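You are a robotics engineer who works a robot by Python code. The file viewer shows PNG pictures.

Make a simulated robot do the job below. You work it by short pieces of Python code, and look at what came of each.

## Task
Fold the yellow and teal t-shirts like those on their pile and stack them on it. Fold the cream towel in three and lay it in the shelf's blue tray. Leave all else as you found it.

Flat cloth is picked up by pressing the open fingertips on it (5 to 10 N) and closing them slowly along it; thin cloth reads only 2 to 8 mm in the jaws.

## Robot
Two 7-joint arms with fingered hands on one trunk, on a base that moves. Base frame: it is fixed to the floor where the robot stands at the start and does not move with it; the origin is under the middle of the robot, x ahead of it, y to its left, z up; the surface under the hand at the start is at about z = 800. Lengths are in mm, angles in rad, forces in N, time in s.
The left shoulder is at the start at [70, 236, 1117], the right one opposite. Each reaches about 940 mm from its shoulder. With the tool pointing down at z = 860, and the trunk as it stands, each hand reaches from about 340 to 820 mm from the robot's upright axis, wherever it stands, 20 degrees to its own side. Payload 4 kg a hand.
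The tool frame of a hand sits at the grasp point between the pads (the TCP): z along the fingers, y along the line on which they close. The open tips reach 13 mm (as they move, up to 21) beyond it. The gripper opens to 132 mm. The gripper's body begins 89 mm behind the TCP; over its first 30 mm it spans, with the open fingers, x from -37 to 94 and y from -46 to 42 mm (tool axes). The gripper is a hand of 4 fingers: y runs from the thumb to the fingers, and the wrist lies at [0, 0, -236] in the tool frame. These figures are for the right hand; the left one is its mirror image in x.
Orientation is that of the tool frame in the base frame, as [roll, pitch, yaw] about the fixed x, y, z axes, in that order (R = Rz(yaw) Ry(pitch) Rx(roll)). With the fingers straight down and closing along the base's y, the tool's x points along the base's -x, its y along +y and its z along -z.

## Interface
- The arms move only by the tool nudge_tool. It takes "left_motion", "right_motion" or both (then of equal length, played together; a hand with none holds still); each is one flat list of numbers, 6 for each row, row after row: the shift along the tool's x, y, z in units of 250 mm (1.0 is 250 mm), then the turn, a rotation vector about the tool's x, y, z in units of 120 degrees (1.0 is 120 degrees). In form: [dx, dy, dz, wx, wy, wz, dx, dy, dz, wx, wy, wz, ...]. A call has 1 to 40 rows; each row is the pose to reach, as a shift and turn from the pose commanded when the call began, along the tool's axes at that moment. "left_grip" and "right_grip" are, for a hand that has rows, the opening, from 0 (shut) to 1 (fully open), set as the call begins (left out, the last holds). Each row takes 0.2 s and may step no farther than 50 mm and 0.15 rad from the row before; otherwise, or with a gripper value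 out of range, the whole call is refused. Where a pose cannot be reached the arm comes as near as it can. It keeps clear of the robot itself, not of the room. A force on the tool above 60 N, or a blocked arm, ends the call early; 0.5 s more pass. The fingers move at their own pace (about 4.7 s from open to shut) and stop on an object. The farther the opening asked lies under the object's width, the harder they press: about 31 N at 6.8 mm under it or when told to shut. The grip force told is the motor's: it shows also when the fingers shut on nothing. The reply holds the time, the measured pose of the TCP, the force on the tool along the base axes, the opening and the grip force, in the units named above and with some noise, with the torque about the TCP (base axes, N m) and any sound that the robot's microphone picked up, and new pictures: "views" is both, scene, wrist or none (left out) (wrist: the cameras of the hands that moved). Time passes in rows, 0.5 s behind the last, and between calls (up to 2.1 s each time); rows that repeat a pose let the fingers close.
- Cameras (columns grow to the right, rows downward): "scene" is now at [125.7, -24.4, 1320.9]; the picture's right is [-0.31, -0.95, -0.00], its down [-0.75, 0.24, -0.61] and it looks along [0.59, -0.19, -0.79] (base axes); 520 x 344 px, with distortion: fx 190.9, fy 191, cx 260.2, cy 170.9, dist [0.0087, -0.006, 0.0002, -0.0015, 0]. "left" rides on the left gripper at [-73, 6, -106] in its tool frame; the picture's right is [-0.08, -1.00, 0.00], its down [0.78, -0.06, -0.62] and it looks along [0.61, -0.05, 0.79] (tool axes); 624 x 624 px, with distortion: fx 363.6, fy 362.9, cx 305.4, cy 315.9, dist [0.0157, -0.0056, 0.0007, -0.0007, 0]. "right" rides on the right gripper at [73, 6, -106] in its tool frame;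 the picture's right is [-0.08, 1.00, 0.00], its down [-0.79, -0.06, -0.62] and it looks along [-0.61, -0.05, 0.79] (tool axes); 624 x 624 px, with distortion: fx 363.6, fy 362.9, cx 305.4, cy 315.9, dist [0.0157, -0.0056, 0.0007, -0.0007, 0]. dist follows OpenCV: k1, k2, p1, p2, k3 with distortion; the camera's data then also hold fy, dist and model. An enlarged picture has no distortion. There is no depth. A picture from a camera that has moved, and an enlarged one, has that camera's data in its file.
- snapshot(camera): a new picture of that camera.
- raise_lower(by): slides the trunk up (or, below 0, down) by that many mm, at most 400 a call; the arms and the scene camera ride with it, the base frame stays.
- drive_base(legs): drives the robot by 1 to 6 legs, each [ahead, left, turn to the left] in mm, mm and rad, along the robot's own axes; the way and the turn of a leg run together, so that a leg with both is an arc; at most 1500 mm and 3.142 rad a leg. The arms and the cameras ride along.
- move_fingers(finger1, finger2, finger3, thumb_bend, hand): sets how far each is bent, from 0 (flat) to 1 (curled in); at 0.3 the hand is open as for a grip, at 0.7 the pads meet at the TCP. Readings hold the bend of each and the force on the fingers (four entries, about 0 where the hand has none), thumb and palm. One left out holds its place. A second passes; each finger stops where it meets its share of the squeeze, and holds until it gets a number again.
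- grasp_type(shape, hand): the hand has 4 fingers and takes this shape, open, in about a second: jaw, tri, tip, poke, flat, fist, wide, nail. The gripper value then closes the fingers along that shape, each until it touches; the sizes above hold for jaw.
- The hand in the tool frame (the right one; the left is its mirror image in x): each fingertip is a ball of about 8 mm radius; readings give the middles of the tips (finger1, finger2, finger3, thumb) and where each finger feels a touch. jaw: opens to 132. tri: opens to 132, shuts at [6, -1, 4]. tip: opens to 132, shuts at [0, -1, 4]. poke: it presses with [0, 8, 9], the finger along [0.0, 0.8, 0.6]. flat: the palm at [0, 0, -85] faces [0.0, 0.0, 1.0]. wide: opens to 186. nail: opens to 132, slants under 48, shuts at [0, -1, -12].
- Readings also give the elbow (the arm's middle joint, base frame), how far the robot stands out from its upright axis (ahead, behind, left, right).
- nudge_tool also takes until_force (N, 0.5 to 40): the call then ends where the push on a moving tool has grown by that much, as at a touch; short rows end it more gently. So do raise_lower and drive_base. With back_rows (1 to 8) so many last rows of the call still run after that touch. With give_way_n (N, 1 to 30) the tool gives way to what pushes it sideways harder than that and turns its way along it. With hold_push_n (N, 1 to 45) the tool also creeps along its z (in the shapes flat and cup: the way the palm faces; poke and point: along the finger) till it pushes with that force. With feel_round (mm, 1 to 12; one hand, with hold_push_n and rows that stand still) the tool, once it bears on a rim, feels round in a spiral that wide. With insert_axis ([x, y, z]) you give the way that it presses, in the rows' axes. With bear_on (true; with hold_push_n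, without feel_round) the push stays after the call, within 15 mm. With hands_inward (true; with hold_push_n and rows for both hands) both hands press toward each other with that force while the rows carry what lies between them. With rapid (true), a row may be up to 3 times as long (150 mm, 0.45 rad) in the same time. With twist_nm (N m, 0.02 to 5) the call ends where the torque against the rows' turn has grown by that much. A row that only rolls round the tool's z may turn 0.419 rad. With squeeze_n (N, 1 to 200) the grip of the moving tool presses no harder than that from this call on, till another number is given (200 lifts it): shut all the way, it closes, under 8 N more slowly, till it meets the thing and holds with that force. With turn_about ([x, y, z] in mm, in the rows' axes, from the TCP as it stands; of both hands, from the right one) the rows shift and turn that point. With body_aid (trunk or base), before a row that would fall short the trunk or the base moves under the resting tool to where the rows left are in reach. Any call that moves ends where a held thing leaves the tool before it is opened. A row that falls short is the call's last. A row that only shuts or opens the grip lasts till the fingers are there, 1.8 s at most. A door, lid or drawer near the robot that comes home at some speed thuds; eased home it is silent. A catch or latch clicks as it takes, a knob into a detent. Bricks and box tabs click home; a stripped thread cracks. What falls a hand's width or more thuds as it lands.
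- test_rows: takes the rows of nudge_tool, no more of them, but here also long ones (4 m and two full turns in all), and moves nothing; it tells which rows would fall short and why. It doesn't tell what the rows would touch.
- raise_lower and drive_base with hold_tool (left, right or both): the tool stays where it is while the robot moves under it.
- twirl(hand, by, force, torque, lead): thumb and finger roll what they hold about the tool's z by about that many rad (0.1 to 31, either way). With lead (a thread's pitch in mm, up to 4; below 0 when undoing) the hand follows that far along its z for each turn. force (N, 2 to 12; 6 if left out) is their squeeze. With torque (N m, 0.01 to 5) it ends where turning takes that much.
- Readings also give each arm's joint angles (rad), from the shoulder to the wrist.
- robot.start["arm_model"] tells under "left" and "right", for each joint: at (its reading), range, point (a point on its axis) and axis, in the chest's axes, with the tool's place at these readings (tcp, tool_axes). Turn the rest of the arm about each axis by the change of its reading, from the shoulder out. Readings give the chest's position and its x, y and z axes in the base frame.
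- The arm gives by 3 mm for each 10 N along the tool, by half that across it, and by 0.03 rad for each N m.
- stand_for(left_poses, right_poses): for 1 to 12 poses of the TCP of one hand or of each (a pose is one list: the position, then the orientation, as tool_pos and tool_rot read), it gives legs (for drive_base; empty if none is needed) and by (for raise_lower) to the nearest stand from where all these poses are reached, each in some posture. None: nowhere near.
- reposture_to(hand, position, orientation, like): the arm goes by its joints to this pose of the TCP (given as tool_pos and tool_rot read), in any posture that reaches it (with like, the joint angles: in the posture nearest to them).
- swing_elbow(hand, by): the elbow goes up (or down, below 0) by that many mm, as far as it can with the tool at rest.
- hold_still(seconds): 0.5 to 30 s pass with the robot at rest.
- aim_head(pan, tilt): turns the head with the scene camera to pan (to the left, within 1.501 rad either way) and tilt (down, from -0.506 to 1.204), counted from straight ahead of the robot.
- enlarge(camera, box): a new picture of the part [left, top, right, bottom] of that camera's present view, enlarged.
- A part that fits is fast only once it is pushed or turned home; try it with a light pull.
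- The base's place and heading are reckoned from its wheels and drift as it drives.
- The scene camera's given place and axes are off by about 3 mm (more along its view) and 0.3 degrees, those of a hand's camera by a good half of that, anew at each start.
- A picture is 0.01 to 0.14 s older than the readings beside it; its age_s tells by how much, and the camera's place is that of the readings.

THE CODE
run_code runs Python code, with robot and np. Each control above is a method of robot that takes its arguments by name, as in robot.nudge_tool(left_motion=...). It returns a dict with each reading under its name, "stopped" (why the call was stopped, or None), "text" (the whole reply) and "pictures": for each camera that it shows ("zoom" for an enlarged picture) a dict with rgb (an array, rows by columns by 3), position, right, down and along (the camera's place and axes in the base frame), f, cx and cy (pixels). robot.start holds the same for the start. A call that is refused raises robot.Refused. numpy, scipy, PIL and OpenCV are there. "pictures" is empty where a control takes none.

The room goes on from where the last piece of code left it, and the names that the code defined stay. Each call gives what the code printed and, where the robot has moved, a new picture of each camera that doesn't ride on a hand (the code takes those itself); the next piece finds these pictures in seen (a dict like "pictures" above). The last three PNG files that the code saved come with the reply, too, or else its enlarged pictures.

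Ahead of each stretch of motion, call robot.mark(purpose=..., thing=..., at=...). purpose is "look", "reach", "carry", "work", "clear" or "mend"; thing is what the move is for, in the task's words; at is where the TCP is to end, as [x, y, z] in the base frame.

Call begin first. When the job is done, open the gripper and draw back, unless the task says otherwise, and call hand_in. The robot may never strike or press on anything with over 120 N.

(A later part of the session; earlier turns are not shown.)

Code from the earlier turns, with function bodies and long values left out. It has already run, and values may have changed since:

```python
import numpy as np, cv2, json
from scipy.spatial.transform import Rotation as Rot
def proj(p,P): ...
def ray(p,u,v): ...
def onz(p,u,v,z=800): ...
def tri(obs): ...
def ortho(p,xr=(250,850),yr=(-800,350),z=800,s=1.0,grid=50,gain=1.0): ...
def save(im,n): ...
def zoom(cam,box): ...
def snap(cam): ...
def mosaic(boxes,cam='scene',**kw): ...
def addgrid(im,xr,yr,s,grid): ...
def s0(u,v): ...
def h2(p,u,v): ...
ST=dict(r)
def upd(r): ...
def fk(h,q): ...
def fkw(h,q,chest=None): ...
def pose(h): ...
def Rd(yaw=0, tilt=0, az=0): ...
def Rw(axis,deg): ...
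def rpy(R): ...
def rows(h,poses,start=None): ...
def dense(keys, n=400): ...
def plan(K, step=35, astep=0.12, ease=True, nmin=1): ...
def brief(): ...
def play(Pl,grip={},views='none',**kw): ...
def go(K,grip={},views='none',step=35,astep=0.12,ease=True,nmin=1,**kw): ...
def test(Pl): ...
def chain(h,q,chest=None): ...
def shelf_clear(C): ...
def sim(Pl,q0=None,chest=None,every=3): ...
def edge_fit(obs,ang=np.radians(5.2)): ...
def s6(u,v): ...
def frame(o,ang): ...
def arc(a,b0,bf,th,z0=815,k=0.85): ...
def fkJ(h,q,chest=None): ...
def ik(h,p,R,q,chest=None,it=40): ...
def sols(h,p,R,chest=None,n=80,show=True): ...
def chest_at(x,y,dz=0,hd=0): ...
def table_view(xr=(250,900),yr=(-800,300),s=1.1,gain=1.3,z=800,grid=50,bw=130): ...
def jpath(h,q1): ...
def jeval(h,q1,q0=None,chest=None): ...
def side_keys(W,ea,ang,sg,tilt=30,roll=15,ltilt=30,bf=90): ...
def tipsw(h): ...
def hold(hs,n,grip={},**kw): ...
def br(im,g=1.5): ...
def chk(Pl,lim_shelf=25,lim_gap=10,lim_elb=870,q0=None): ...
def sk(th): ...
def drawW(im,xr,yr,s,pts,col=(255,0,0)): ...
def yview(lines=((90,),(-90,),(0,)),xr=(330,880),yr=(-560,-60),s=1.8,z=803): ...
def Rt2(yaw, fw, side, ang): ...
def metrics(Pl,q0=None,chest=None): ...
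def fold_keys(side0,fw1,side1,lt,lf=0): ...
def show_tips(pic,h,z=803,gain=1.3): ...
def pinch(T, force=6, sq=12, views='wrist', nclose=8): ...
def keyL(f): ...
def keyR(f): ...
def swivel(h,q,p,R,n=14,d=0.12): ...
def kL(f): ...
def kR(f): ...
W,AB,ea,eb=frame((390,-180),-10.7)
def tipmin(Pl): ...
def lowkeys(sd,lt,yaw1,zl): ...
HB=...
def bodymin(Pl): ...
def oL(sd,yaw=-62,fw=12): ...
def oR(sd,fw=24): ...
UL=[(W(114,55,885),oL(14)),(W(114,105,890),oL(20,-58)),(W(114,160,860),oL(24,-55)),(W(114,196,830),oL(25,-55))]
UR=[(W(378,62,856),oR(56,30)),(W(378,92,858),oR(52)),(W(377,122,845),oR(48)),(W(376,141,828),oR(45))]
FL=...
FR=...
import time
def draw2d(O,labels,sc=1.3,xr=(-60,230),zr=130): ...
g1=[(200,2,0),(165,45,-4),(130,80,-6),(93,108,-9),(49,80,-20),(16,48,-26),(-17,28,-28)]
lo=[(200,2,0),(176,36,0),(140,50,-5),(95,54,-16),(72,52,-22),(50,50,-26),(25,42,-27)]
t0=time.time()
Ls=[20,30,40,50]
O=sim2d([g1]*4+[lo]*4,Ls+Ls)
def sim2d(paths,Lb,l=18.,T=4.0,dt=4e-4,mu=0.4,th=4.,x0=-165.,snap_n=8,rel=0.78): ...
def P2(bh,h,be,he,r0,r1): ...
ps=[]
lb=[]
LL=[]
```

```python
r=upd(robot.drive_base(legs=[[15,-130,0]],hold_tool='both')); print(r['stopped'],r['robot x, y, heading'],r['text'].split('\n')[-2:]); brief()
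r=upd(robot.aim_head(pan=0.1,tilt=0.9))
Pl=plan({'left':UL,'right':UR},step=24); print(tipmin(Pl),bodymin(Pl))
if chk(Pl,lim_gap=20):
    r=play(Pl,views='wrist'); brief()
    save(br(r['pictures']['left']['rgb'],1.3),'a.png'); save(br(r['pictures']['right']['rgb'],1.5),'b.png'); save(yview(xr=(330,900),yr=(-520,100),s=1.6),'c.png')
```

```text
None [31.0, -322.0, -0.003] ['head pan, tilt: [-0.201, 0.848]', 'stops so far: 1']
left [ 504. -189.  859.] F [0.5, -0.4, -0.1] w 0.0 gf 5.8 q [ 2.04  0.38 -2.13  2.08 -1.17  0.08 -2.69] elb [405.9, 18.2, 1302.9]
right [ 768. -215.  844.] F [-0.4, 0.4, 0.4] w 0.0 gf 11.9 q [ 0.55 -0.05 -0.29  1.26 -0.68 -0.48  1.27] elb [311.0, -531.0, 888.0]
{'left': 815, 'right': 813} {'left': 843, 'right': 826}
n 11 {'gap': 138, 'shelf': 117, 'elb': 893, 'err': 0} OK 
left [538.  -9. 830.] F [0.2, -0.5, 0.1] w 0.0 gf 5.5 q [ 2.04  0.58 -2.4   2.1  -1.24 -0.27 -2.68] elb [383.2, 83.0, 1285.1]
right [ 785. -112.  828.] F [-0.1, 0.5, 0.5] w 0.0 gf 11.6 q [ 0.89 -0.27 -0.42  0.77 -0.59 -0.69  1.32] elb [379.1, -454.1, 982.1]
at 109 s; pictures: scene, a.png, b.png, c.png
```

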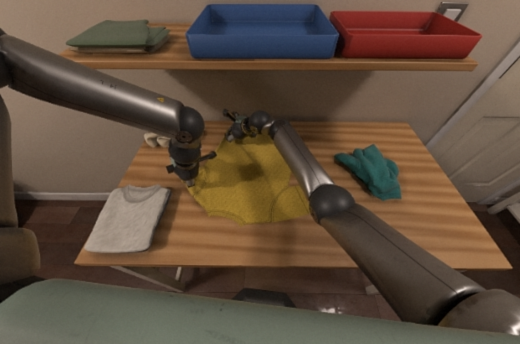

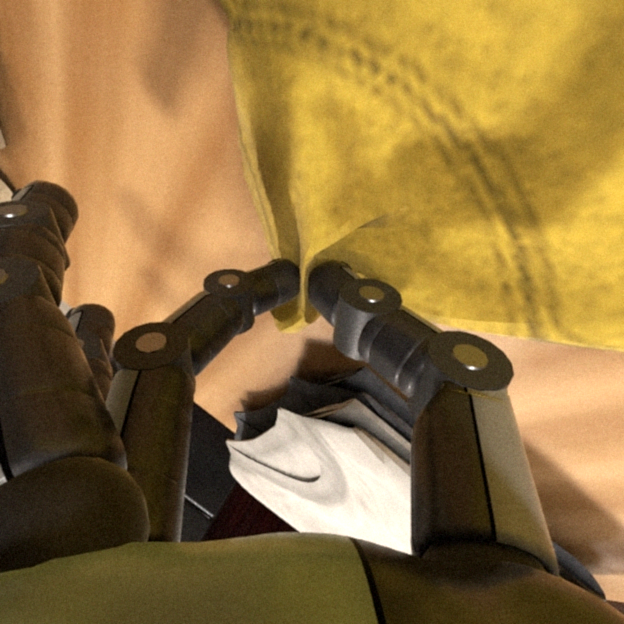

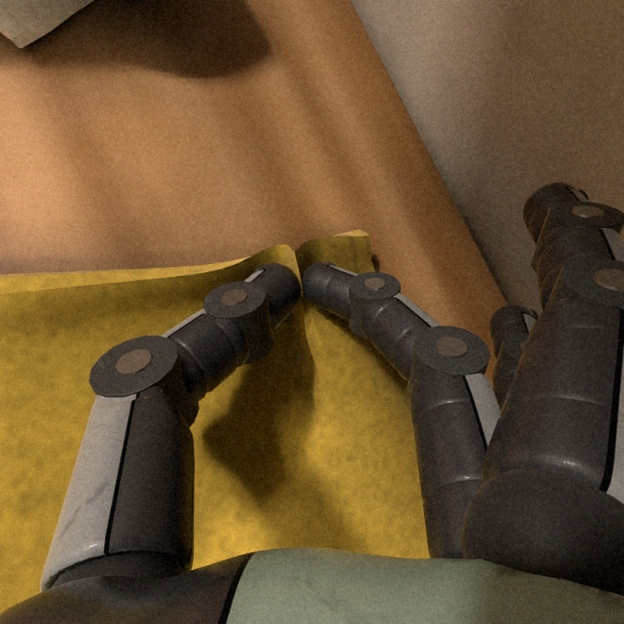

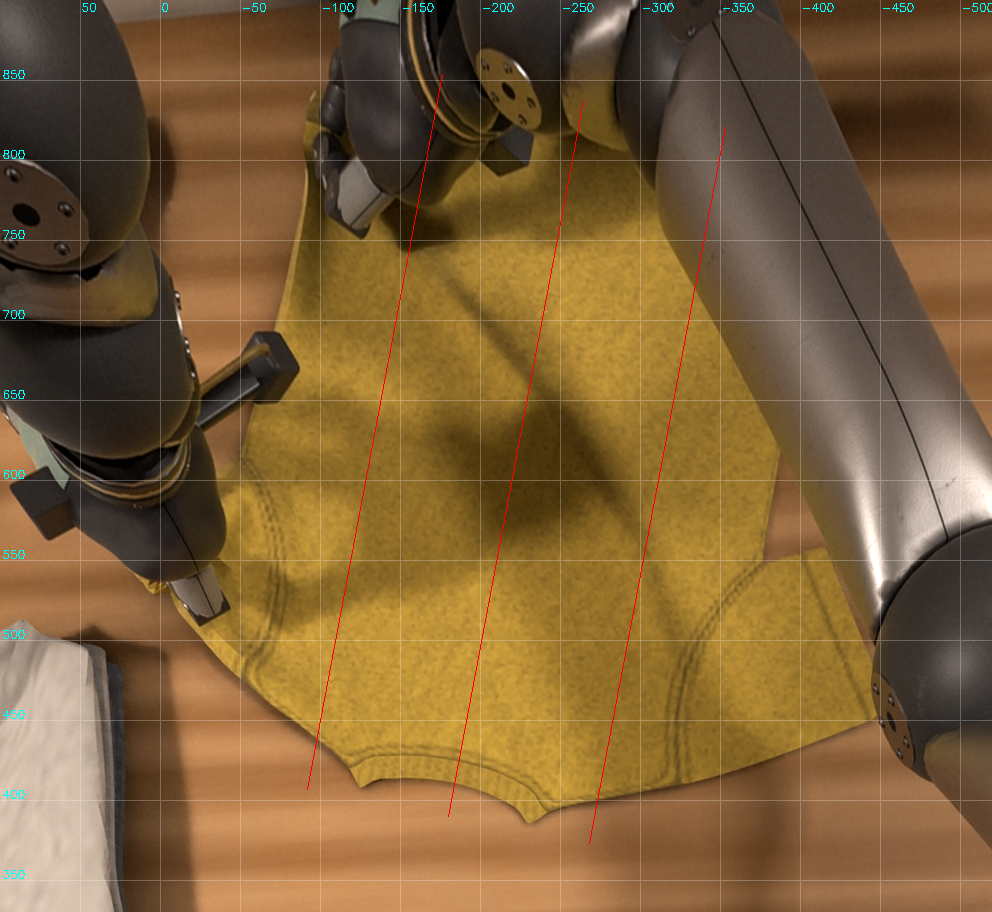

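```python
W,AB,ea,eb=frame((396,-178),-9.8)
robot.mark(purpose='work',thing='yellow t-shirt, fold left side in',at=W(111,20,845).tolist())
FL=[(W(111,175,852),oL(38,-58)),(W(111,142,872),oL(48,-62)),(W(111,100,878),oL(50,-66)),(W(111,55,868),oL(50,-70))]
FR=[(W(372,124,840),oR(55)),(W(372,110,849),oR(62)),(W(372,92,851),oR(66)),(W(372,72,846),oR(66))]
Pl=plan({'left':FL,'right':FR},step=18); print(tipmin(Pl),bodymin(Pl))
if chk(Pl,lim_gap=20):
    r=play(Pl,views='wrist'); brief()
    save(br(r['pictures']['left']['rgb'],1.3),'a.png'); save(br(r['pictures']['right']['rgb'],1.5),'b.png'); save(yview(xr=(330,900),yr=(-520,100),s=1.6),'c.png')
```

```text
{'left': 820, 'right': 817} {'left': 845, 'right': 825}
n 12 {'gap': 92, 'shelf': 122, 'elb': 930, 'err': 0} OK 
left [ 516. -143.  867.] F [0.1, -0.5, 0.1] w 0.0 gf 5.3 q [ 2.06 -0.3  -2.43  1.9  -1.43  0.19 -2.45] elb [402.0, -210.0, 1298.0]
right [ 775. -170.  846.] F [0.1, 0.7, 0.6] w 0.0 gf 12.0 q [ 0.71 -0.14 -0.22  0.95 -0.82 -0.39  1.31] elb [350.8, -504.0, 927.0]
at 113 s; pictures: scene, a.png, b.png, c.png
```

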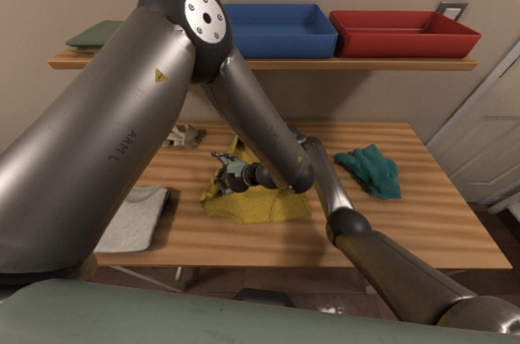

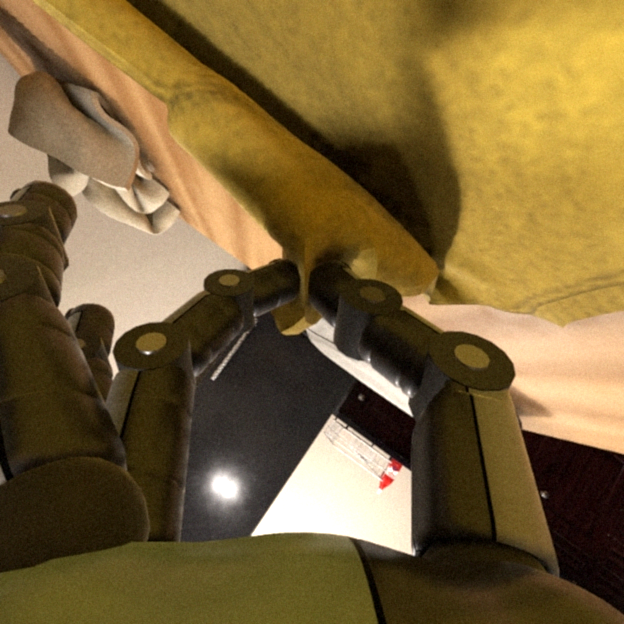

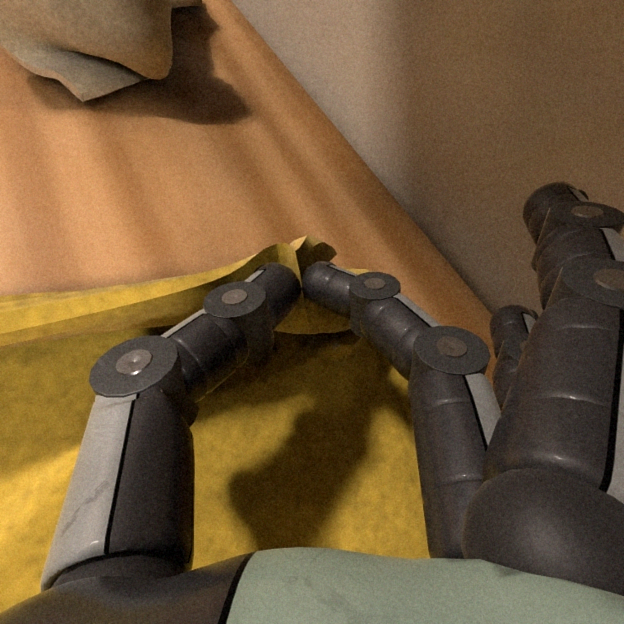

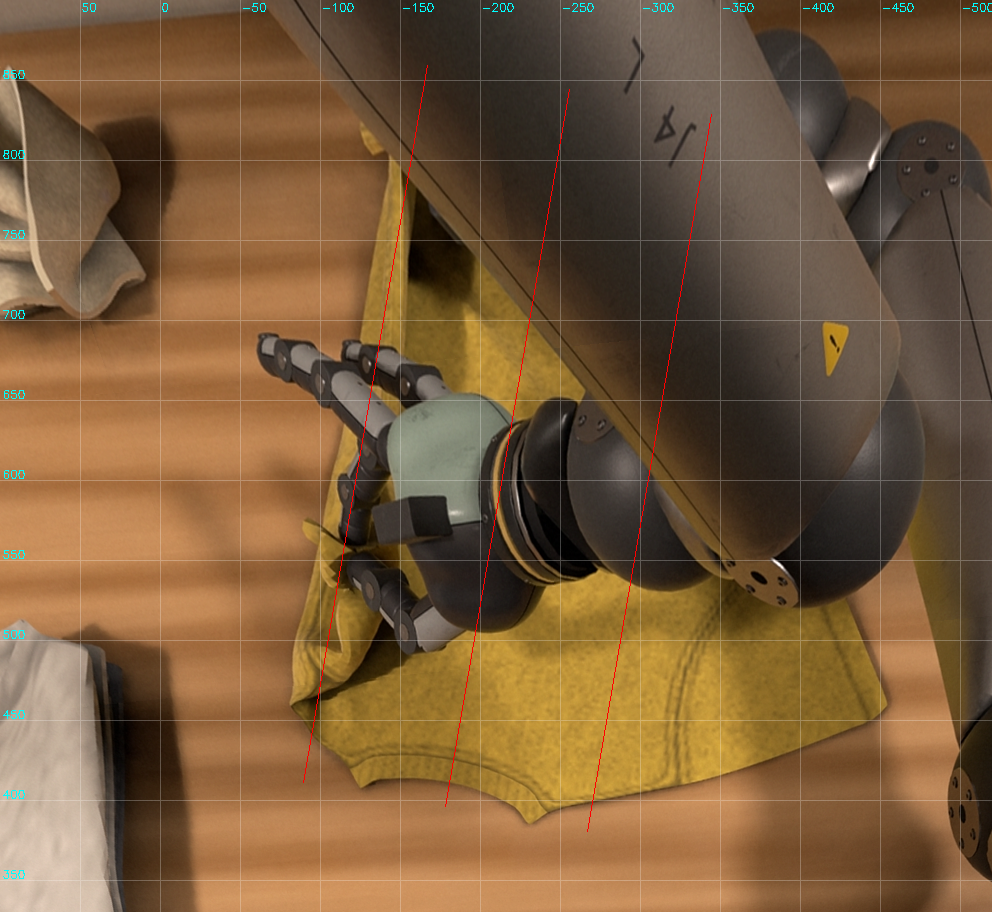

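```python
FL=[(W(111,32,860),oL(48,-72)),(W(111,14,845),oL(44,-74))]
FR=[(W(373,58,843),oR(66)),(W(374,46,835),oR(64,20))]
Pl=plan({'left':FL,'right':FR},step=12); print(tipmin(Pl),bodymin(Pl))
if chk(Pl,lim_gap=20):
    r=play(Pl,views='wrist'); brief()
    save(br(r['pictures']['left']['rgb'],1.3),'a.png'); save(br(r['pictures']['right']['rgb'],1.5),'b.png'); save(yview(xr=(330,900),yr=(-520,100),s=1.6,z=808),'c.png')
```

```text
{'left': 831, 'right': 822} {'left': 843, 'right': 821}
n 6 {'gap': 89, 'shelf': 185, 'elb': 926, 'err': 0} OK 
left [ 507. -184.  845.] F [0.3, -0.4, 0.0] w 0.0 gf 5.5 q [ 2.03 -0.31 -2.37  1.87 -1.38  0.18 -2.5 ] elb [402.8, -213.0, 1291.9]
right [ 772. -197.  836.] F [-0.2, 0.6, 0.5] w 0.0 gf 12.1 q [ 0.74 -0.1  -0.2   0.92 -0.92 -0.41  1.37] elb [359.0, -520.1, 932.9]
at 115 s; pictures: scene, a.png, b.png, c.png
```

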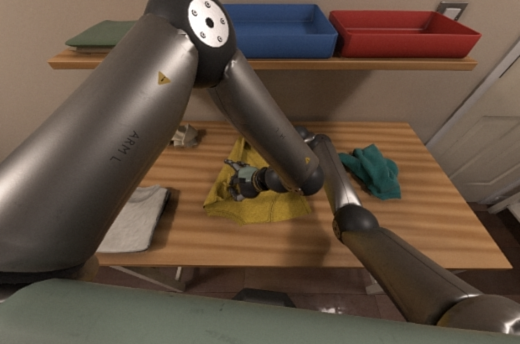

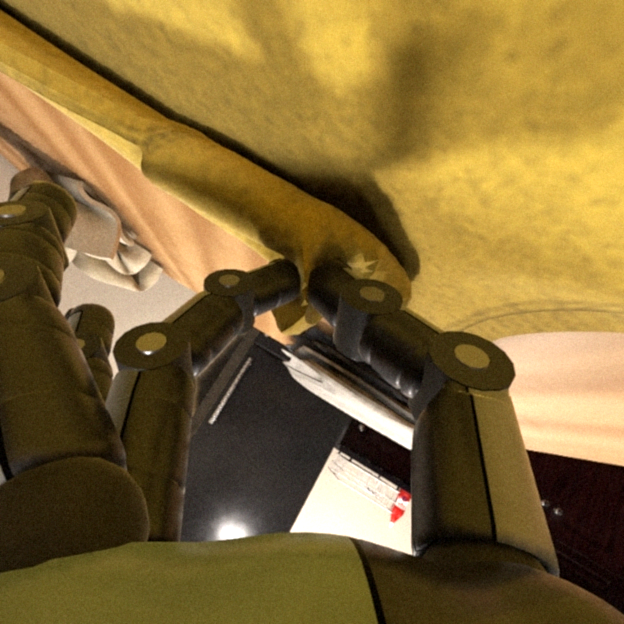

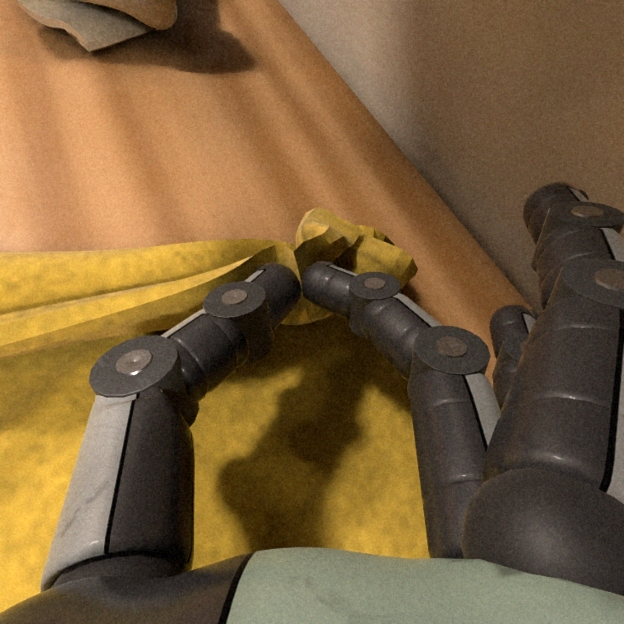

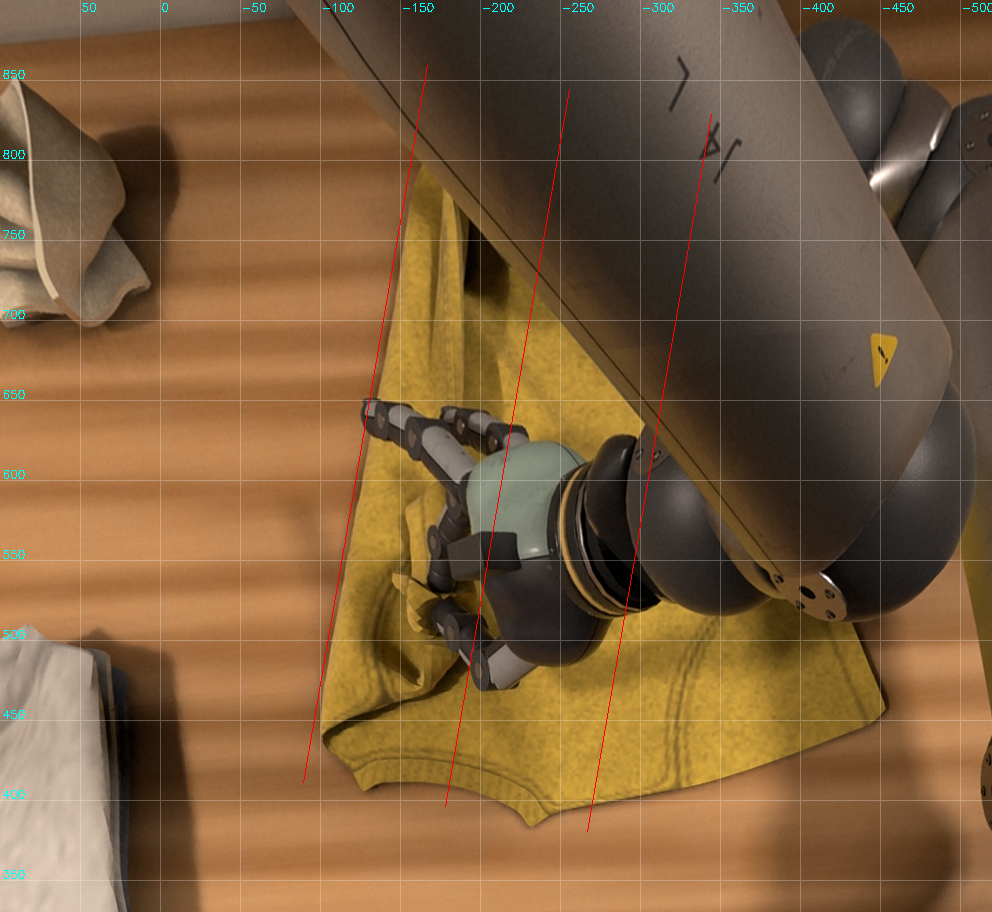

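```python
robot.mark(purpose='clear',thing='yellow t-shirt',at=[480,-290,930])
r=hold(['left','right'],7,grip={'left':0.22,'right':0.22})
pL,RL=pose('left'); pR,RR=pose('right')
K={'left':[(pL-35*RL[:,2],RL),(np.array([470,-270,935.]),Rt2(-45,8,0,-10))],'right':[(pR-30*RR[:,2],RR),(np.array([745,-400,885.]),Rt2(-99,36,40,-10))]}
Pl=plan(K,step=35); print(tipmin(Pl),bodymin(Pl))
if chk(Pl,lim_gap=20):
    r=play(Pl,views='wrist'); brief()
    save(br(r['pictures']['left']['rgb'],1.3),'a.png'); save(br(r['pictures']['right']['rgb'],1.5),'b.png'); save(yview(xr=(330,900),yr=(-520,100),s=1.6,z=806),'c.png')
```

```text
{'left': 836, 'right': 824} {'left': 854, 'right': 827}
n 11 {'gap': 96, 'shelf': 105, 'elb': 897, 'err': 0} OK 
left [ 470. -269.  936.] F [-0.2, -0.3, 0.1] w 30.8 gf 0.0 q [ 2.22  0.34 -2.01  2.17 -1.06  0.25 -2.14] elb [379.9, 1.0, 1358.9]
right [ 746. -400.  885.] F [-0.1, 0.9, 0.4] w 28.5 gf 0.0 q [ 0.59  0.2  -0.13  1.59 -1.17 -0.83  1.65] elb [319.0, -623.1, 900.2]
at 120 s; pictures: scene, a.png, b.png, c.png
```

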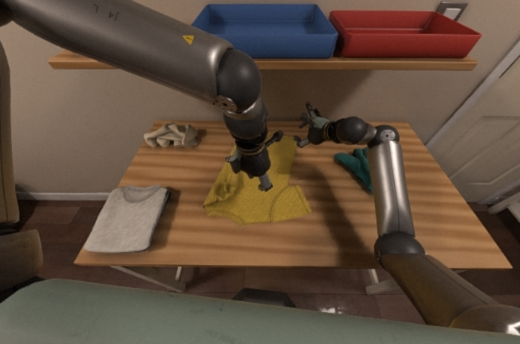

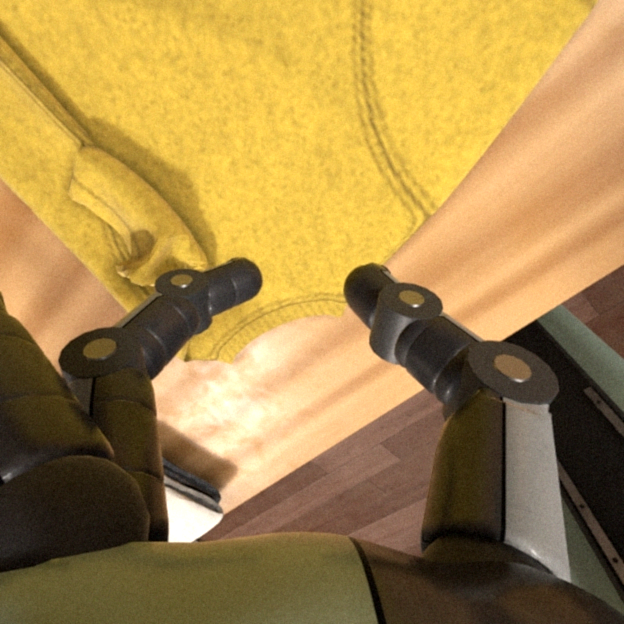

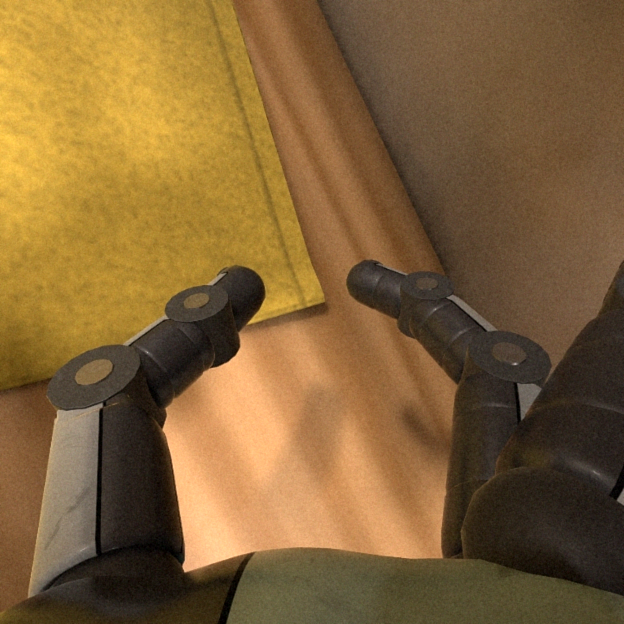

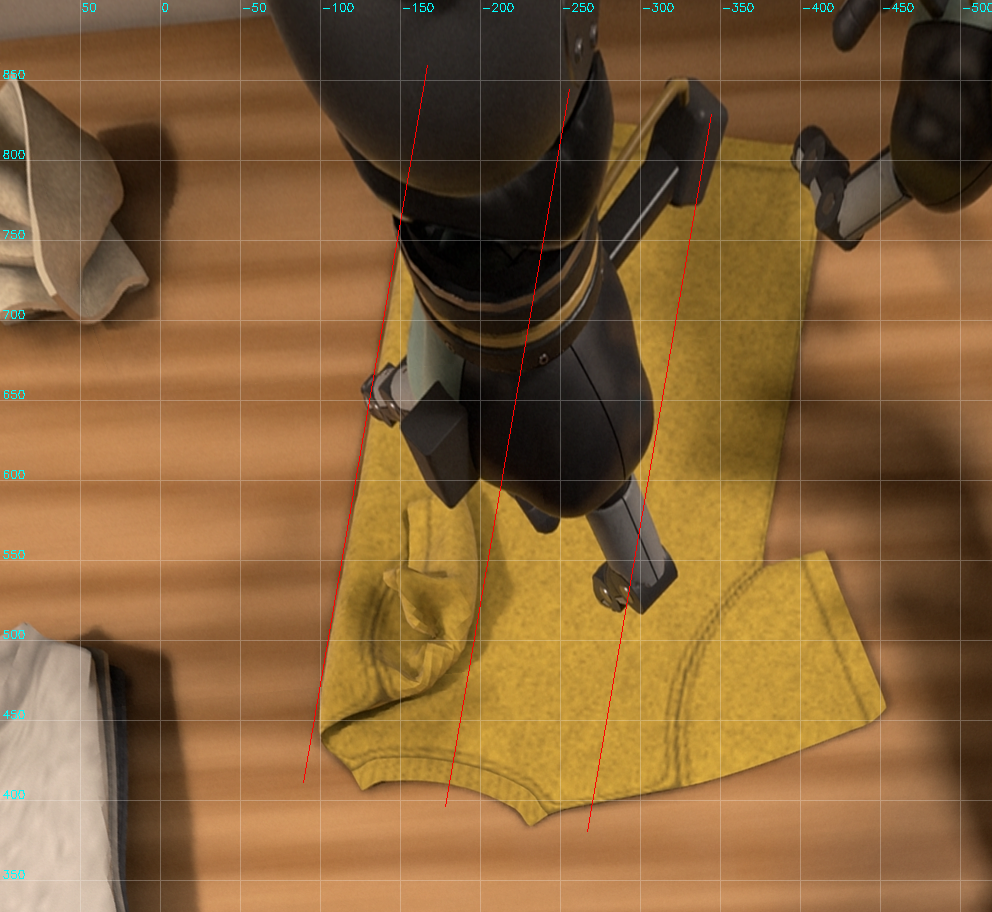

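```python
ZL=zoom('left',[20,100,260,340]); ZS=zoom('scene',[195,160,270,215])
save(br(ZL['rgb'],1.0),'a.png'); save(cv2.resize(br(ZS['rgb'],1.5),None,fx=2,fy=2,interpolation=cv2.INTER_CUBIC),'b.png')
```

```text
at 120 s; pictures: a.png, b.png
```

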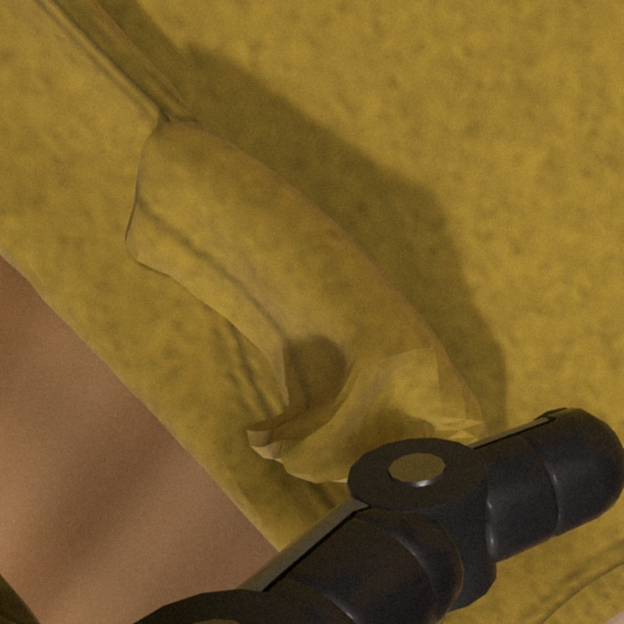

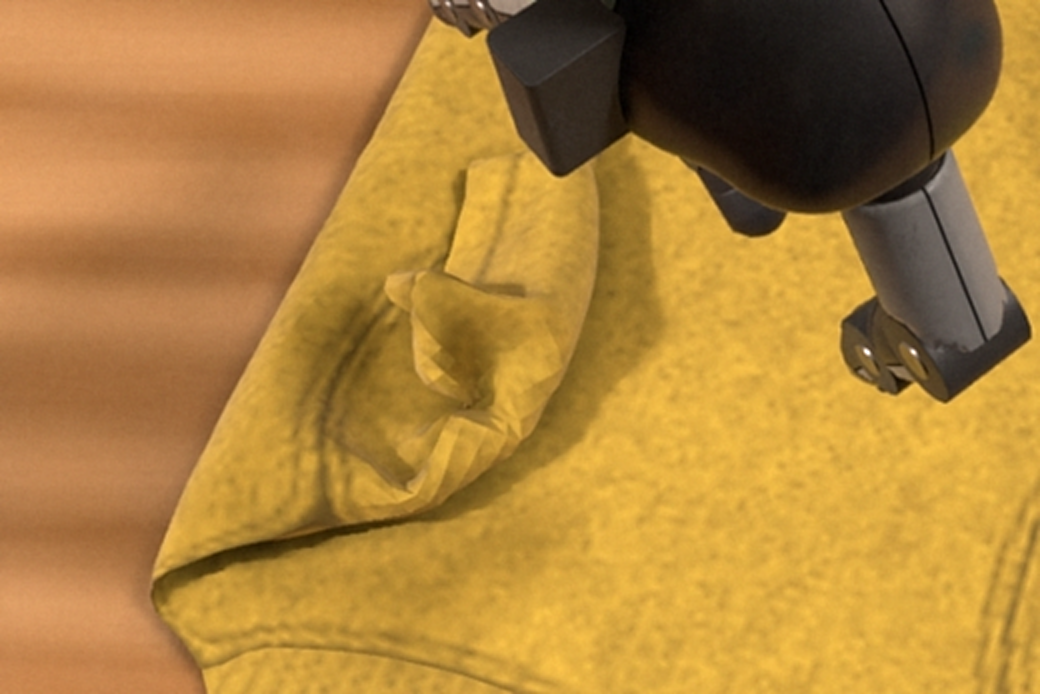

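```python
for a,b in [((249,436),(388,285)),((128,245),(468,163)),((475,430),(500,435))]:
    X,e=tri([(ZL,*a),h2(ZS,*b)]); print(np.round(X),np.round(e,1),np.round(AB(*X[:2])))
```

```text
[ 524. -146.  834.] [3.4 3.4] [121.  53.]
[ 573. -158.  825.] [2.5 2.5] [171.  50.]
[ 488. -183.  818.] [1.7 1.7] [91. 11.]
at 120 s; pictures: none, as the robot has not moved
```

```python
Rp=snap('right'); Lp=snap('left')
print('hem corner by right cam',np.round(onz(Rp,325,303,803)),np.round(onz(Rp,0,390,803)))
W,AB,ea,eb=frame((396,-178),-9.6)
print(AB(809,-419),AB(549,-377),AB(458,-453),AB(556,-413),AB(488.7,-433))
def Rroll(R0,deg,fw=0): return Rw(eb,-fw)@Rw(ea,deg)@R0
def right_fold(pre=26,endR=-34,endL=-68):
    R0=Rd(-99.6); 
    Rk=[(W(412,-b,z),Rroll(R0,s,fw)) for b,z,s,fw in[(159,815,pre,0),(152,832,pre-14,10),(135,848,-4,22),(112,858,-22,30),(85,858,endR,32),(60,850,endR,30),(42,838,endR,28)]]
    Lk=[(W(a,-b,z),Rroll(Rd(y),s,0)) for a,b,z,s,y in[(134,236,815,0,-68),(134,222,845,-16,-76),(134,185,875,-38,-88),(134,135,893,-55,-97),(134,80,893,endL,-100),(134,25,878,endL,-100),(134,-20,856,endL,-100)]]
    return Lk,Rk
Lk,Rk=right_fold(); print(np.round(Rk[0][1][:,2],2),np.round(Rk[-1][1][:,2],2),np.round(Lk[-1][1][:,2],2))
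for dx,dy in [(50,-20),(50,-70),(70,-50)]:
    qq={h:np.array(ST[h+'_joint angles']) for h in('left','right')}
    ch=(np.array(ST['chest position'])+[dx,dy,0],np.array(ST['chest axes']).T)
    Pl=plan({'left':[(Lk[0][0]+[0,20,50],Lk[0][1])]+Lk,'right':[(Rk[0][0]+[-10,0,25],Rroll(Rd(-99.6),30,15))]+Rk},step=24); print(dx,dy,tipmin(Pl),bodymin(Pl)); sim(Pl,qq,ch,every=3)
```

```text
hem corner by right cam [ 809. -414.  803.] [ 647. -389.  803.]
(447.40763126869916, -168.74955254024147) (184.04437426829162, -170.69759312946684) (106.99315964529943, -260.80924789799053) (196.95002140956484, -205.0260692369923) (133.92786304904186, -235.96952663239608)
[ 0.07  0.43 -0.9 ] [ 0.29 -0.62 -0.73] [-0.15 -0.91 -0.37]
50 -20 {'left': 804, 'right': 803} {'left': 852, 'right': 838}
0 gap 188 | l err 0 shelf 152 elb [ 426.  -10. 1361.] q [ 2.2  0.4 -2.   2.3 -1.1  0.2 -2. ] | r err 0 shelf 100 elb [ 348. -636.  883.] q [ 0.5  0.2 -0.1  1.7 -1.3 -0.9  1.8]
3 gap 149 | l err 0 shelf 142 elb [ 452.  -78. 1344.] q [ 2.1  0.2 -2.   2.1 -1.   0.2 -2.1] | r err 0 shelf 74 elb [ 383. -654.  915.] q [ 0.6  0.2 -0.2  1.6 -1.4 -0.8  1.9]
6 gap 133 | l err 0 shelf 132 elb [ 465. -146. 1319.] q [ 2.1 -0.  -2.   1.9 -1.   0.3 -2.3] | r err 0 shelf 34 elb [ 431. -688.  985.] q [ 0.9  0.4 -0.6  1.4 -1.4 -0.6  2.1]
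9 gap 113 | l err 0 shelf 121 elb [ 474. -187. 1279.] q [ 2.  -0.2 -2.1  1.8 -0.9  0.3 -2.4] | r err 0 shelf 21 elb [ 483. -649. 1074.] q [ 1.2  0.3 -1.   0.8 -1.4 -0.2  2.1]
12 gap 137 | l err 0 shelf 103 elb [ 482.  -85. 1283.] q [ 2.   0.1 -2.1  2.  -0.7  0.2 -2.6] | r err 0 shelf -19 elb [ 495. -628. 1111.] q [ 1.4  0.2 -1.3  1.  -1.4 -0.3  2.4]
15 gap 120 | l err 0 shelf 86 elb [ 461.   18. 1274.] q [ 2.   0.4 -2.2  2.1 -0.4  0.2 -3. ] | r err 0 shelf -34 elb [ 502. -584. 1149.] q [ 1.5  0.1 -1.5  1.  -1.4 -0.4  2.6]
18 gap 63 | l err 63 shelf 74 elb [ 430.   50. 1310.] q [ 2.1  0.5 -2.5  2.1  0.2  0.4 -3. ] | r err 0 shelf -22 elb [ 481. -457. 1183.] q [ 1.7 -0.3 -2.   0.7 -1.4 -0.1  2.8]
21 gap 8 | l err 122 shelf 69 elb [ 404.  117. 1258.] q [ 2.   0.8 -2.5  2.   0.4  0.7 -3. ] | r err 0 shelf 59 elb [ 453. -427. 1070.] q [ 1.2 -0.4 -0.9  0.5 -0.6 -1.8  1.5]
24 gap 25 | l err 152 shelf 56 elb [ 383.  142. 1247.] q [ 2.   0.9 -2.5  1.9  0.4  0.9 -3. ] | r err 72 shelf 90 elb [ 449. -425. 1060.] q [ 1.2 -0.4 -1.   0.4  0.1 -1.7  1. ]
27 gap 48 | l err 178 shelf 50 elb [ 380.  147. 1240.] q [ 2.   0.9 -2.5  1.8  0.5  1.  -3. ] | r err 100 shelf 95 elb [ 449. -426. 1061.] q [ 1.2 -0.4 -0.9  0.4  0.1 -1.7  1. ]
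50 -70 {'left': 804, 'right': 803} {'left': 852, 'right': 838}
0 gap 188 | l err 0 shelf 152 elb [ 406.  -10. 1356.] q [ 2.3  0.5 -2.   2.4 -1.1  0.2 -2.1] | r err 0 shelf 100 elb [ 352. -660.  881.] q [ 0.5  0.1 -0.2  1.7 -1.1 -1.   1.7]
3 gap 149 | l err 0 shelf 142 elb [ 443.  -79. 1344.] q [ 2.2  0.3 -2.   2.2 -1.   0.2 -2.2] | r err 0 shelf 84 elb [ 384. -651.  905.] q [ 0.6  0.1 -0.2  1.6 -1.3 -1.   1.9]
6 gap 133 | l err 0 shelf 132 elb [ 466. -148. 1322.] q [ 2.1  0.1 -2.   2.  -1.   0.3 -2.4] | r err 0 shelf 44 elb [ 436. -686.  969.] q [ 0.9  0.2 -0.5  1.3 -1.4 -0.7  2.1]
9 gap 120 | l err 0 shelf 115 elb [ 481. -190. 1282.] q [ 2.  -0.  -2.1  1.9 -1.   0.2 -2.5] | r err 0 shelf 29 elb [ 487. -655. 1065.] q [ 1.2  0.1 -0.9  0.7 -1.4 -0.4  2.1]
12 gap 142 | l err 0 shelf 107 elb [ 475.  -86. 1282.] q [ 2.   0.3 -2.1  2.1 -0.8  0.2 -2.7] | r err 0 shelf -15 elb [ 497. -629. 1102.] q [ 1.3  0.1 -1.1  0.8 -1.4 -0.4  2.3]
15 gap 120 | l err 0 shelf 91 elb [ 435.  -37. 1334.] q [ 2.2  0.4 -2.5  2.2 -0.1  0.2 -3. ] | r err 0 shelf -32 elb [ 499. -582. 1137.] q [ 1.5 -0.  -1.4  0.8 -1.4 -0.5  2.6]
18 gap 72 | l err 83 shelf 73 elb [ 402.   46. 1303.] q [ 2.2  0.7 -2.5  2.1  0.1  0.4 -3. ] | r err 0 shelf -6 elb [ 465. -475. 1127.] q [ 1.4 -0.4 -1.   0.3 -1.4 -1.2  2.3]
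21 gap 21 | l err 137 shelf 58 elb [ 373.   98. 1256.] q [ 2.1  0.9 -2.5  2.   0.3  0.8 -3. ] | r err 84 shelf 90 elb [ 448. -474. 1059.] q [ 1.2 -0.4 -1.   0.4  0.1 -1.7  1. ]
24 gap 69 | l err 176 shelf 32 elb [ 356.  114. 1250.] q [ 2.1  0.9 -2.5  1.8  0.3  1.  -3. ] | r err 138 shelf 93 elb [ 450. -475. 1063.] q [ 1.2 -0.4 -0.9  0.4  0.1 -1.7  1. ]
27 gap 93 | l err 211 shelf 19 elb [ 356.  115. 1247.] q [ 2.1  0.9 -2.5  1.7  0.5  1.1 -3. ] | r err 158 shelf 99 elb [ 450. -476. 1061.] q [ 1.2 -0.4 -0.9  0.3  0.1 -1.7  1. ]
70 -50 {'left': 804, 'right': 803} {'left': 852, 'right': 838}
0 gap 187 | l err 0 shelf 152 elb [ 434.  -11. 1361.] q [ 2.3  0.5 -2.   2.4 -1.1  0.2 -2. ] | r err 0 shelf 100 elb [ 359. -652.  874.] q [ 0.5  0.1 -0.2  1.8 -1.2 -1.   1.8]
3 gap 149 | l err 0 shelf 142 elb [ 466.  -81. 1347.] q [ 2.2  0.2 -2.   2.3 -1.   0.2 -2.1] | r err 0 shelf 72 elb [ 398. -672.  907.] q [ 0.6  0.2 -0.3  1.7 -1.4 -0.9  2. ]
6 gap 133 | l err 0 shelf 121 elb [ 485. -149. 1323.] q [ 2.1  0.  -2.   2.  -1.   0.3 -2.3] | r err 0 shelf 34 elb [ 449. -710.  978.] q [ 0.9  0.3 -0.6  1.4 -1.4 -0.6  2.2]
9 gap 136 | l err 0 shelf 100 elb [ 498. -191. 1283.] q [ 2.  -0.1 -2.1  1.9 -1.   0.2 -2.4] | r err 0 shelf 22 elb [ 499. -679. 1063.] q [ 1.2  0.3 -1.   1.  -1.4 -0.2  2.2]
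12 gap 150 | l err 0 shelf 89 elb [ 498.  -86. 1284.] q [ 2.   0.2 -2.1  2.1 -0.8  0.1 -2.6] | r err 0 shelf -20 elb [ 516. -651. 1111.] q [ 1.4  0.2 -1.3  1.1 -1.4 -0.3  2.5]
15 gap 120 | l err 0 shelf 85 elb [4.640e+02 1.000e+00 1.301e+03] q [ 2.1  0.5 -2.3  2.2 -0.3  0.2 -3. ] | r err 0 shelf -36 elb [ 523. -598. 1158.] q [ 1.5  0.1 -1.6  1.1 -1.4 -0.3  2.7]
18 gap 55 | l err 74 shelf 70 elb [ 428.   57. 1305.] q [ 2.2  0.6 -2.5  2.2  0.1  0.4 -3. ] | r err 0 shelf -20 elb [ 491. -465. 1188.] q [ 1.7 -0.3 -2.1  0.7 -1.4 -0.1  2.9]
21 gap 76 | l err 131 shelf 63 elb [ 394.  119. 1254.] q [ 2.1  0.9 -2.5  2.   0.2  0.7 -3. ] | r err 203 shelf 8 elb [ 491. -462. 1163.] q [ 1.6 -0.4 -2.5  0.6 -1.4  0.3  3. ]
24 gap 91 | l err 164 shelf 42 elb [ 371.  139. 1246.] q [ 2.1  1.  -2.5  1.9  0.3  0.9 -3. ] | r err 219 shelf 8 elb [ 492. -465. 1163.] q [ 1.6 -0.4 -2.5  0.6 -1.4  0.4  3. ]
27 gap 98 | l err 196 shelf 29 elb [ 367.  142. 1245.] q [ 2.1  1.  -2.5  1.8  0.3  1.  -3. ] | r err 225 shelf 10 elb [ 493. -468. 1161.] q [ 1.6 -0.4 -2.5  0.6 -1.4  0.5  3. ]
at 120 s; pictures: none, as the robot has not moved
```

```python
def Rr2(R0,deg,fw): return Rw(ea,deg)@Rw(eb,-fw)@R0
def right_fold(pre,endR,fwR,y0,endL,fwL,aR=410):
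    R0=Rd(-99.6); L0=Rd(y0)
    Rk=[(W(aR,-b,z),Rr2(R0,pre+(endR-pre)*f,fwR*g)) for b,z,f,g in[(159,815,0,0),(154,830,.1,.55),(138,848,.45,1),(112,858,.8,1),(85,858,1,1),(60,851,1,1),(42,841,1,1)]]
    Lk=[(W(134,-b,z),Rr2(L0,endL*f,fwL*g)) for b,z,f,g in[(236,815,0,0),(226,840,.12,.4),(190,873,.45,1),(138,893,.8,1),(82,893,1,1),(28,880,1,1),(-15,860,1,1)]]
    return Lk,Rk
def chest_move(dx,dy,dth=0,dz=0):
    b=np.r_[ST['robot x, y, heading'][:2],0]; Q=Rot.from_euler('z',dth).as_matrix()
    return (Q@(np.array(ST['chest position'])-b)+b+[dx,dy,dz],Q@np.array(ST['chest axes']).T)
rng=np.random.default_rng(1); res=[]; t0=time.time()
while time.time()-t0<50:
    P=dict(dx=rng.uniform(30,90),dy=rng.uniform(-40,90),dth=rng.uniform(-0.25,0.1),pre=rng.uniform(18,28),endR=rng.uniform(-40,-22),fwR=rng.uniform(35,52),y0=rng.choice([-68,-68,112]),endL=rng.uniform(-70,-50),fwL=rng.uniform(10,40))
    if P['y0']>0: P['fwL']=0
    ch=chest_move(P['dx'],P['dy'],P['dth']); Lk,Rk=right_fold(*[P[k] for k in('pre','endR','fwR','y0','endL','fwL')])
    mid=(Lk[0][0]+[0,60,80],Rd(-55 if P['y0']<0 else 35))
    Pl=plan({'left':[mid,(Lk[0][0]+[0,10,40],Lk[0][1])]+Lk,'right':[(Rk[0][0]+[-20,0,45],Rr2(Rd(-99.6),35,28)),(Rk[0][0]+[-5,0,15],Rr2(Rd(-99.6),P['pre'],10))]+Rk},step=45,astep=0.25,ease=False)
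    m,q=metrics(Pl,None,ch); res.append((P,m,tipmin(Pl),bodymin(Pl)))
def score(x):
    P,m,t,b=x; return min(m['shelf']-25,m['gap']-30,m['elb']-875,20)-3*m['err']+0.3*(P['pre']-P['endR'])+0.15*(-P['endL'])
res.sort(key=score,reverse=True); print(len(res))
for x in res[:10]: print({k:round(float(v),2) for k,v in x[0].items()},x[1:],round(score(x)))
```

```text
733
{'dx': 33.63, 'dy': 29.76, 'dth': -0.12, 'pre': 22.78, 'endR': -26.63, 'fwR': 35.1, 'y0': 112.0, 'endL': -57.36, 'fwL': 0.0} ({'gap': 31, 'shelf': 23, 'elb': 902, 'err': 0}, {'left': 802, 'right': 803}, {'left': 837, 'right': 839}) 21
{'dx': 48.7, 'dy': -8.78, 'dth': -0.14, 'pre': 26.95, 'endR': -24.87, 'fwR': 44.45, 'y0': 112.0, 'endL': -58.71, 'fwL': 0.0} ({'gap': 24, 'shelf': 33, 'elb': 894, 'err': 0}, {'left': 809, 'right': 803}, {'left': 834, 'right': 828}) 18
{'dx': 57.13, 'dy': 65.32, 'dth': -0.18, 'pre': 23.72, 'endR': -33.28, 'fwR': 46.39, 'y0': 112.0, 'endL': -69.69, 'fwL': 0.0} ({'gap': 19, 'shelf': 12, 'elb': 900, 'err': 0}, {'left': 805, 'right': 802}, {'left': 811, 'right': 825}) 15
{'dx': 47.94, 'dy': 30.13, 'dth': -0.1, 'pre': 26.07, 'endR': -38.49, 'fwR': 41.25, 'y0': 112.0, 'endL': -58.05, 'fwL': 0.0} ({'gap': 31, 'shelf': 11, 'elb': 894, 'err': 0}, {'left': 804, 'right': 803}, {'left': 835, 'right': 830}) 14
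{'dx': 34.39, 'dy': -6.49, 'dth': 0.02, 'pre': 24.98, 'endR': -37.68, 'fwR': 41.4, 'y0': 112.0, 'endL': -61.58, 'fwL': 0.0} ({'gap': 31, 'shelf': 11, 'elb': 888, 'err': 0}, {'left': 806, 'right': 803}, {'left': 828, 'right': 830}) 14
{'dx': 62.32, 'dy': -21.31, 'dth': -0.12, 'pre': 26.23, 'endR': -27.74, 'fwR': 46.28, 'y0': 112.0, 'endL': -63.01, 'fwL': 0.0} ({'gap': 18, 'shelf': 22, 'elb': 886, 'err': 0}, {'left': 803, 'right': 803}, {'left': 825, 'right': 826}) 14
{'dx': 49.85, 'dy': 29.63, 'dth': -0.09, 'pre': 23.44, 'endR': -35.72, 'fwR': 41.36, 'y0': 112.0, 'endL': -68.34, 'fwL': 0.0} ({'gap': 33, 'shelf': 10, 'elb': 892, 'err': 0}, {'left': 804, 'right': 803}, {'left': 814, 'right': 830}) 13
{'dx': 34.64, 'dy': 52.36, 'dth': -0.05, 'pre': 23.8, 'endR': -27.78, 'fwR': 43.0, 'y0': 112.0, 'endL': -66.05, 'fwL': 0.0} ({'gap': 30, 'shelf': 12, 'elb': 897, 'err': 0}, {'left': 807, 'right': 803}, {'left': 818, 'right': 830}) 12
{'dx': 60.23, 'dy': 59.87, 'dth': -0.07, 'pre': 24.56, 'endR': -24.09, 'fwR': 48.27, 'y0': 112.0, 'endL': -69.46, 'fwL': 0.0} ({'gap': 17, 'shelf': 12, 'elb': 889, 'err': 0}, {'left': 805, 'right': 802}, {'left': 811, 'right': 824}) 12
{'dx': 57.58, 'dy': 15.66, 'dth': -0.12, 'pre': 24.67, 'endR': -22.36, 'fwR': 47.01, 'y0': 112.0, 'endL': -64.1, 'fwL': 0.0} ({'gap': 18, 'shelf': 15, 'elb': 890, 'err': 0}, {'left': 804, 'right': 803}, {'left': 823, 'right': 826}) 12
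at 120 s; pictures: none, as the robot has not moved
```

```python
robot.mark(purpose='reach',thing='yellow t-shirt, right sleeve and right hem corner',at=[775,-407,816])
r=upd(robot.drive_base(legs=[[42,8,-0.125]])); print(r['stopped'],r['robot x, y, heading']); brief()
save(yview(xr=(330,900),yr=(-560,60),s=1.6,z=803),'c.png')
Lk,Rk=right_fold(27,-28,43,112,-58,0)
K={'left':[(Lk[0][0]+[0,60,90],Rd(35)),(Lk[0][0]+[0,8,36],Lk[0][1])]+Lk,'right':[(Rk[0][0]+[-20,-15,42],Rr2(Rd(-99.6),35,26)),(Rk[0][0]+[-3,0,15],Rr2(Rd(-99.6),28,6))]+Rk}
Pl=plan(K,step=30,astep=0.14); print(tipmin(Pl),bodymin(Pl)); sim(Pl,every=4); chk(Pl)
```

```text
None [72.2, -320.9, -0.125]
left [ 516. -319.  936.] F [-0.2, -0.2, 0.3] w 30.8 gf 0.0 q [ 2.22  0.34 -2.01  2.17 -1.06  0.25 -2.14] elb [460.8, -40.0, 1359.1]
right [ 773. -484.  886.] F [0.1, 0.4, 0.3] w 28.5 gf 0.1 q [ 0.59  0.2  -0.13  1.59 -1.17 -0.83  1.65] elb [320.9, -651.0, 900.0]
{'left': 803, 'right': 802} {'left': 836, 'right': 829}
0 gap 189 | l err 0 shelf 114 elb [ 464.  -45. 1356.] q [ 2.2  0.3 -2.   2.1 -1.1  0.3 -2.1] | r err 0 shelf 99 elb [ 324. -649.  901.] q [ 0.6  0.2 -0.1  1.6 -1.2 -0.8  1.7]
4 gap 151 | l err 0 shelf 123 elb [ 476.  -73. 1343.] q [ 2.1  0.2 -2.   2.1 -1.1  0.3 -1.5] | r err 0 shelf 94 elb [ 335. -633.  906.] q [ 0.6  0.1 -0.2  1.6 -1.3 -0.9  1.8]
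8 gap 126 | l err 0 shelf 119 elb [ 487.  -92. 1323.] q [ 2.1  0.2 -1.9  2.  -1.2  0.3 -1. ] | r err 0 shelf 89 elb [ 349. -620.  914.] q [ 0.7  0.1 -0.2  1.5 -1.3 -0.9  1.9]
12 gap 116 | l err 0 shelf 99 elb [ 498. -106. 1298.] q [ 2.   0.2 -1.9  2.  -1.2  0.3 -0.5] | r err 0 shelf 69 elb [ 372. -636.  942.] q [ 0.8  0.2 -0.3  1.4 -1.4 -0.8  2. ]
16 gap 127 | l err 0 shelf 84 elb [ 506. -131. 1270.] q [ 1.9  0.1 -1.8  1.9 -1.2  0.2  0.1] | r err 0 shelf 39 elb [ 408. -648.  998.] q [ 1.   0.2 -0.6  1.1 -1.4 -0.6  2.1]
20 gap 99 | l err 0 shelf 75 elb [ 511. -150. 1242.] q [ 1.8  0.  -1.8  1.8 -1.3  0.2  0.6] | r err 0 shelf 24 elb [ 441. -628. 1057.] q [ 1.2  0.1 -0.8  0.8 -1.4 -0.4  2. ]
24 gap 99 | l err 0 shelf 67 elb [ 518. -134. 1217.] q [ 1.7  0.1 -1.8  1.8 -1.2  0.1  0.7] | r err 0 shelf 32 elb [ 431. -634. 1035.] q [ 1.1  0.2 -0.8  1.  -1.3 -0.6  2.1]
28 gap 40 | l err 0 shelf 63 elb [ 5.100e+02 -1.000e+00  1.204e+03] q [ 1.7  0.5 -1.8  2.1 -1.   0.1  0.5] | r err 0 shelf 42 elb [ 423. -630. 1015.] q [ 1.1  0.2 -1.   1.4 -1.2 -1.1  2.2]
32 gap 34 | l err 0 shelf 69 elb [ 408.  166. 1149.] q [ 1.5  1.1 -1.7  2.2 -0.6  0.3  0.1] | r err 0 shelf 33 elb [ 443. -503. 1059.] q [ 1.2 -0.2 -1.1  0.9 -1.3 -1.4  2.2]
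36 gap 55 | l err 0 shelf 83 elb [ 337.  215. 1144.] q [ 1.4  1.3 -1.8  2.  -0.6  0.6 -0.2] | r err 0 shelf 75 elb [ 426. -451. 1049.] q [ 1.2 -0.4 -1.2  0.7 -0.7 -1.5  1.5]
38 gap 63 | l err 0 shelf 88 elb [ 332.  218. 1144.] q [ 1.4  1.3 -1.8  2.  -0.6  0.7 -0.3] | r err 0 shelf 88 elb [ 422. -445. 1044.] q [ 1.1 -0.4 -1.2  0.7 -0.5 -1.5  1.4]
n 39 {'gap': 25, 'shelf': 5, 'elb': 901, 'err': 0} NOT OK right hand would fall short: row 38 (row 38: the arm would meet the robot's body; short by 8.0 mm and 0.0 rad; no clear posture reaches the last pose from here; it does with the base 0.0 mm ahead and 200.0 to the left; it does with the tool turned by [0.401, 0.105, 0.314] rad about the base axes; with body_aid the robot looks for a place from which the rows are in reach)
at 121 s; pictures: scene, c.png
```

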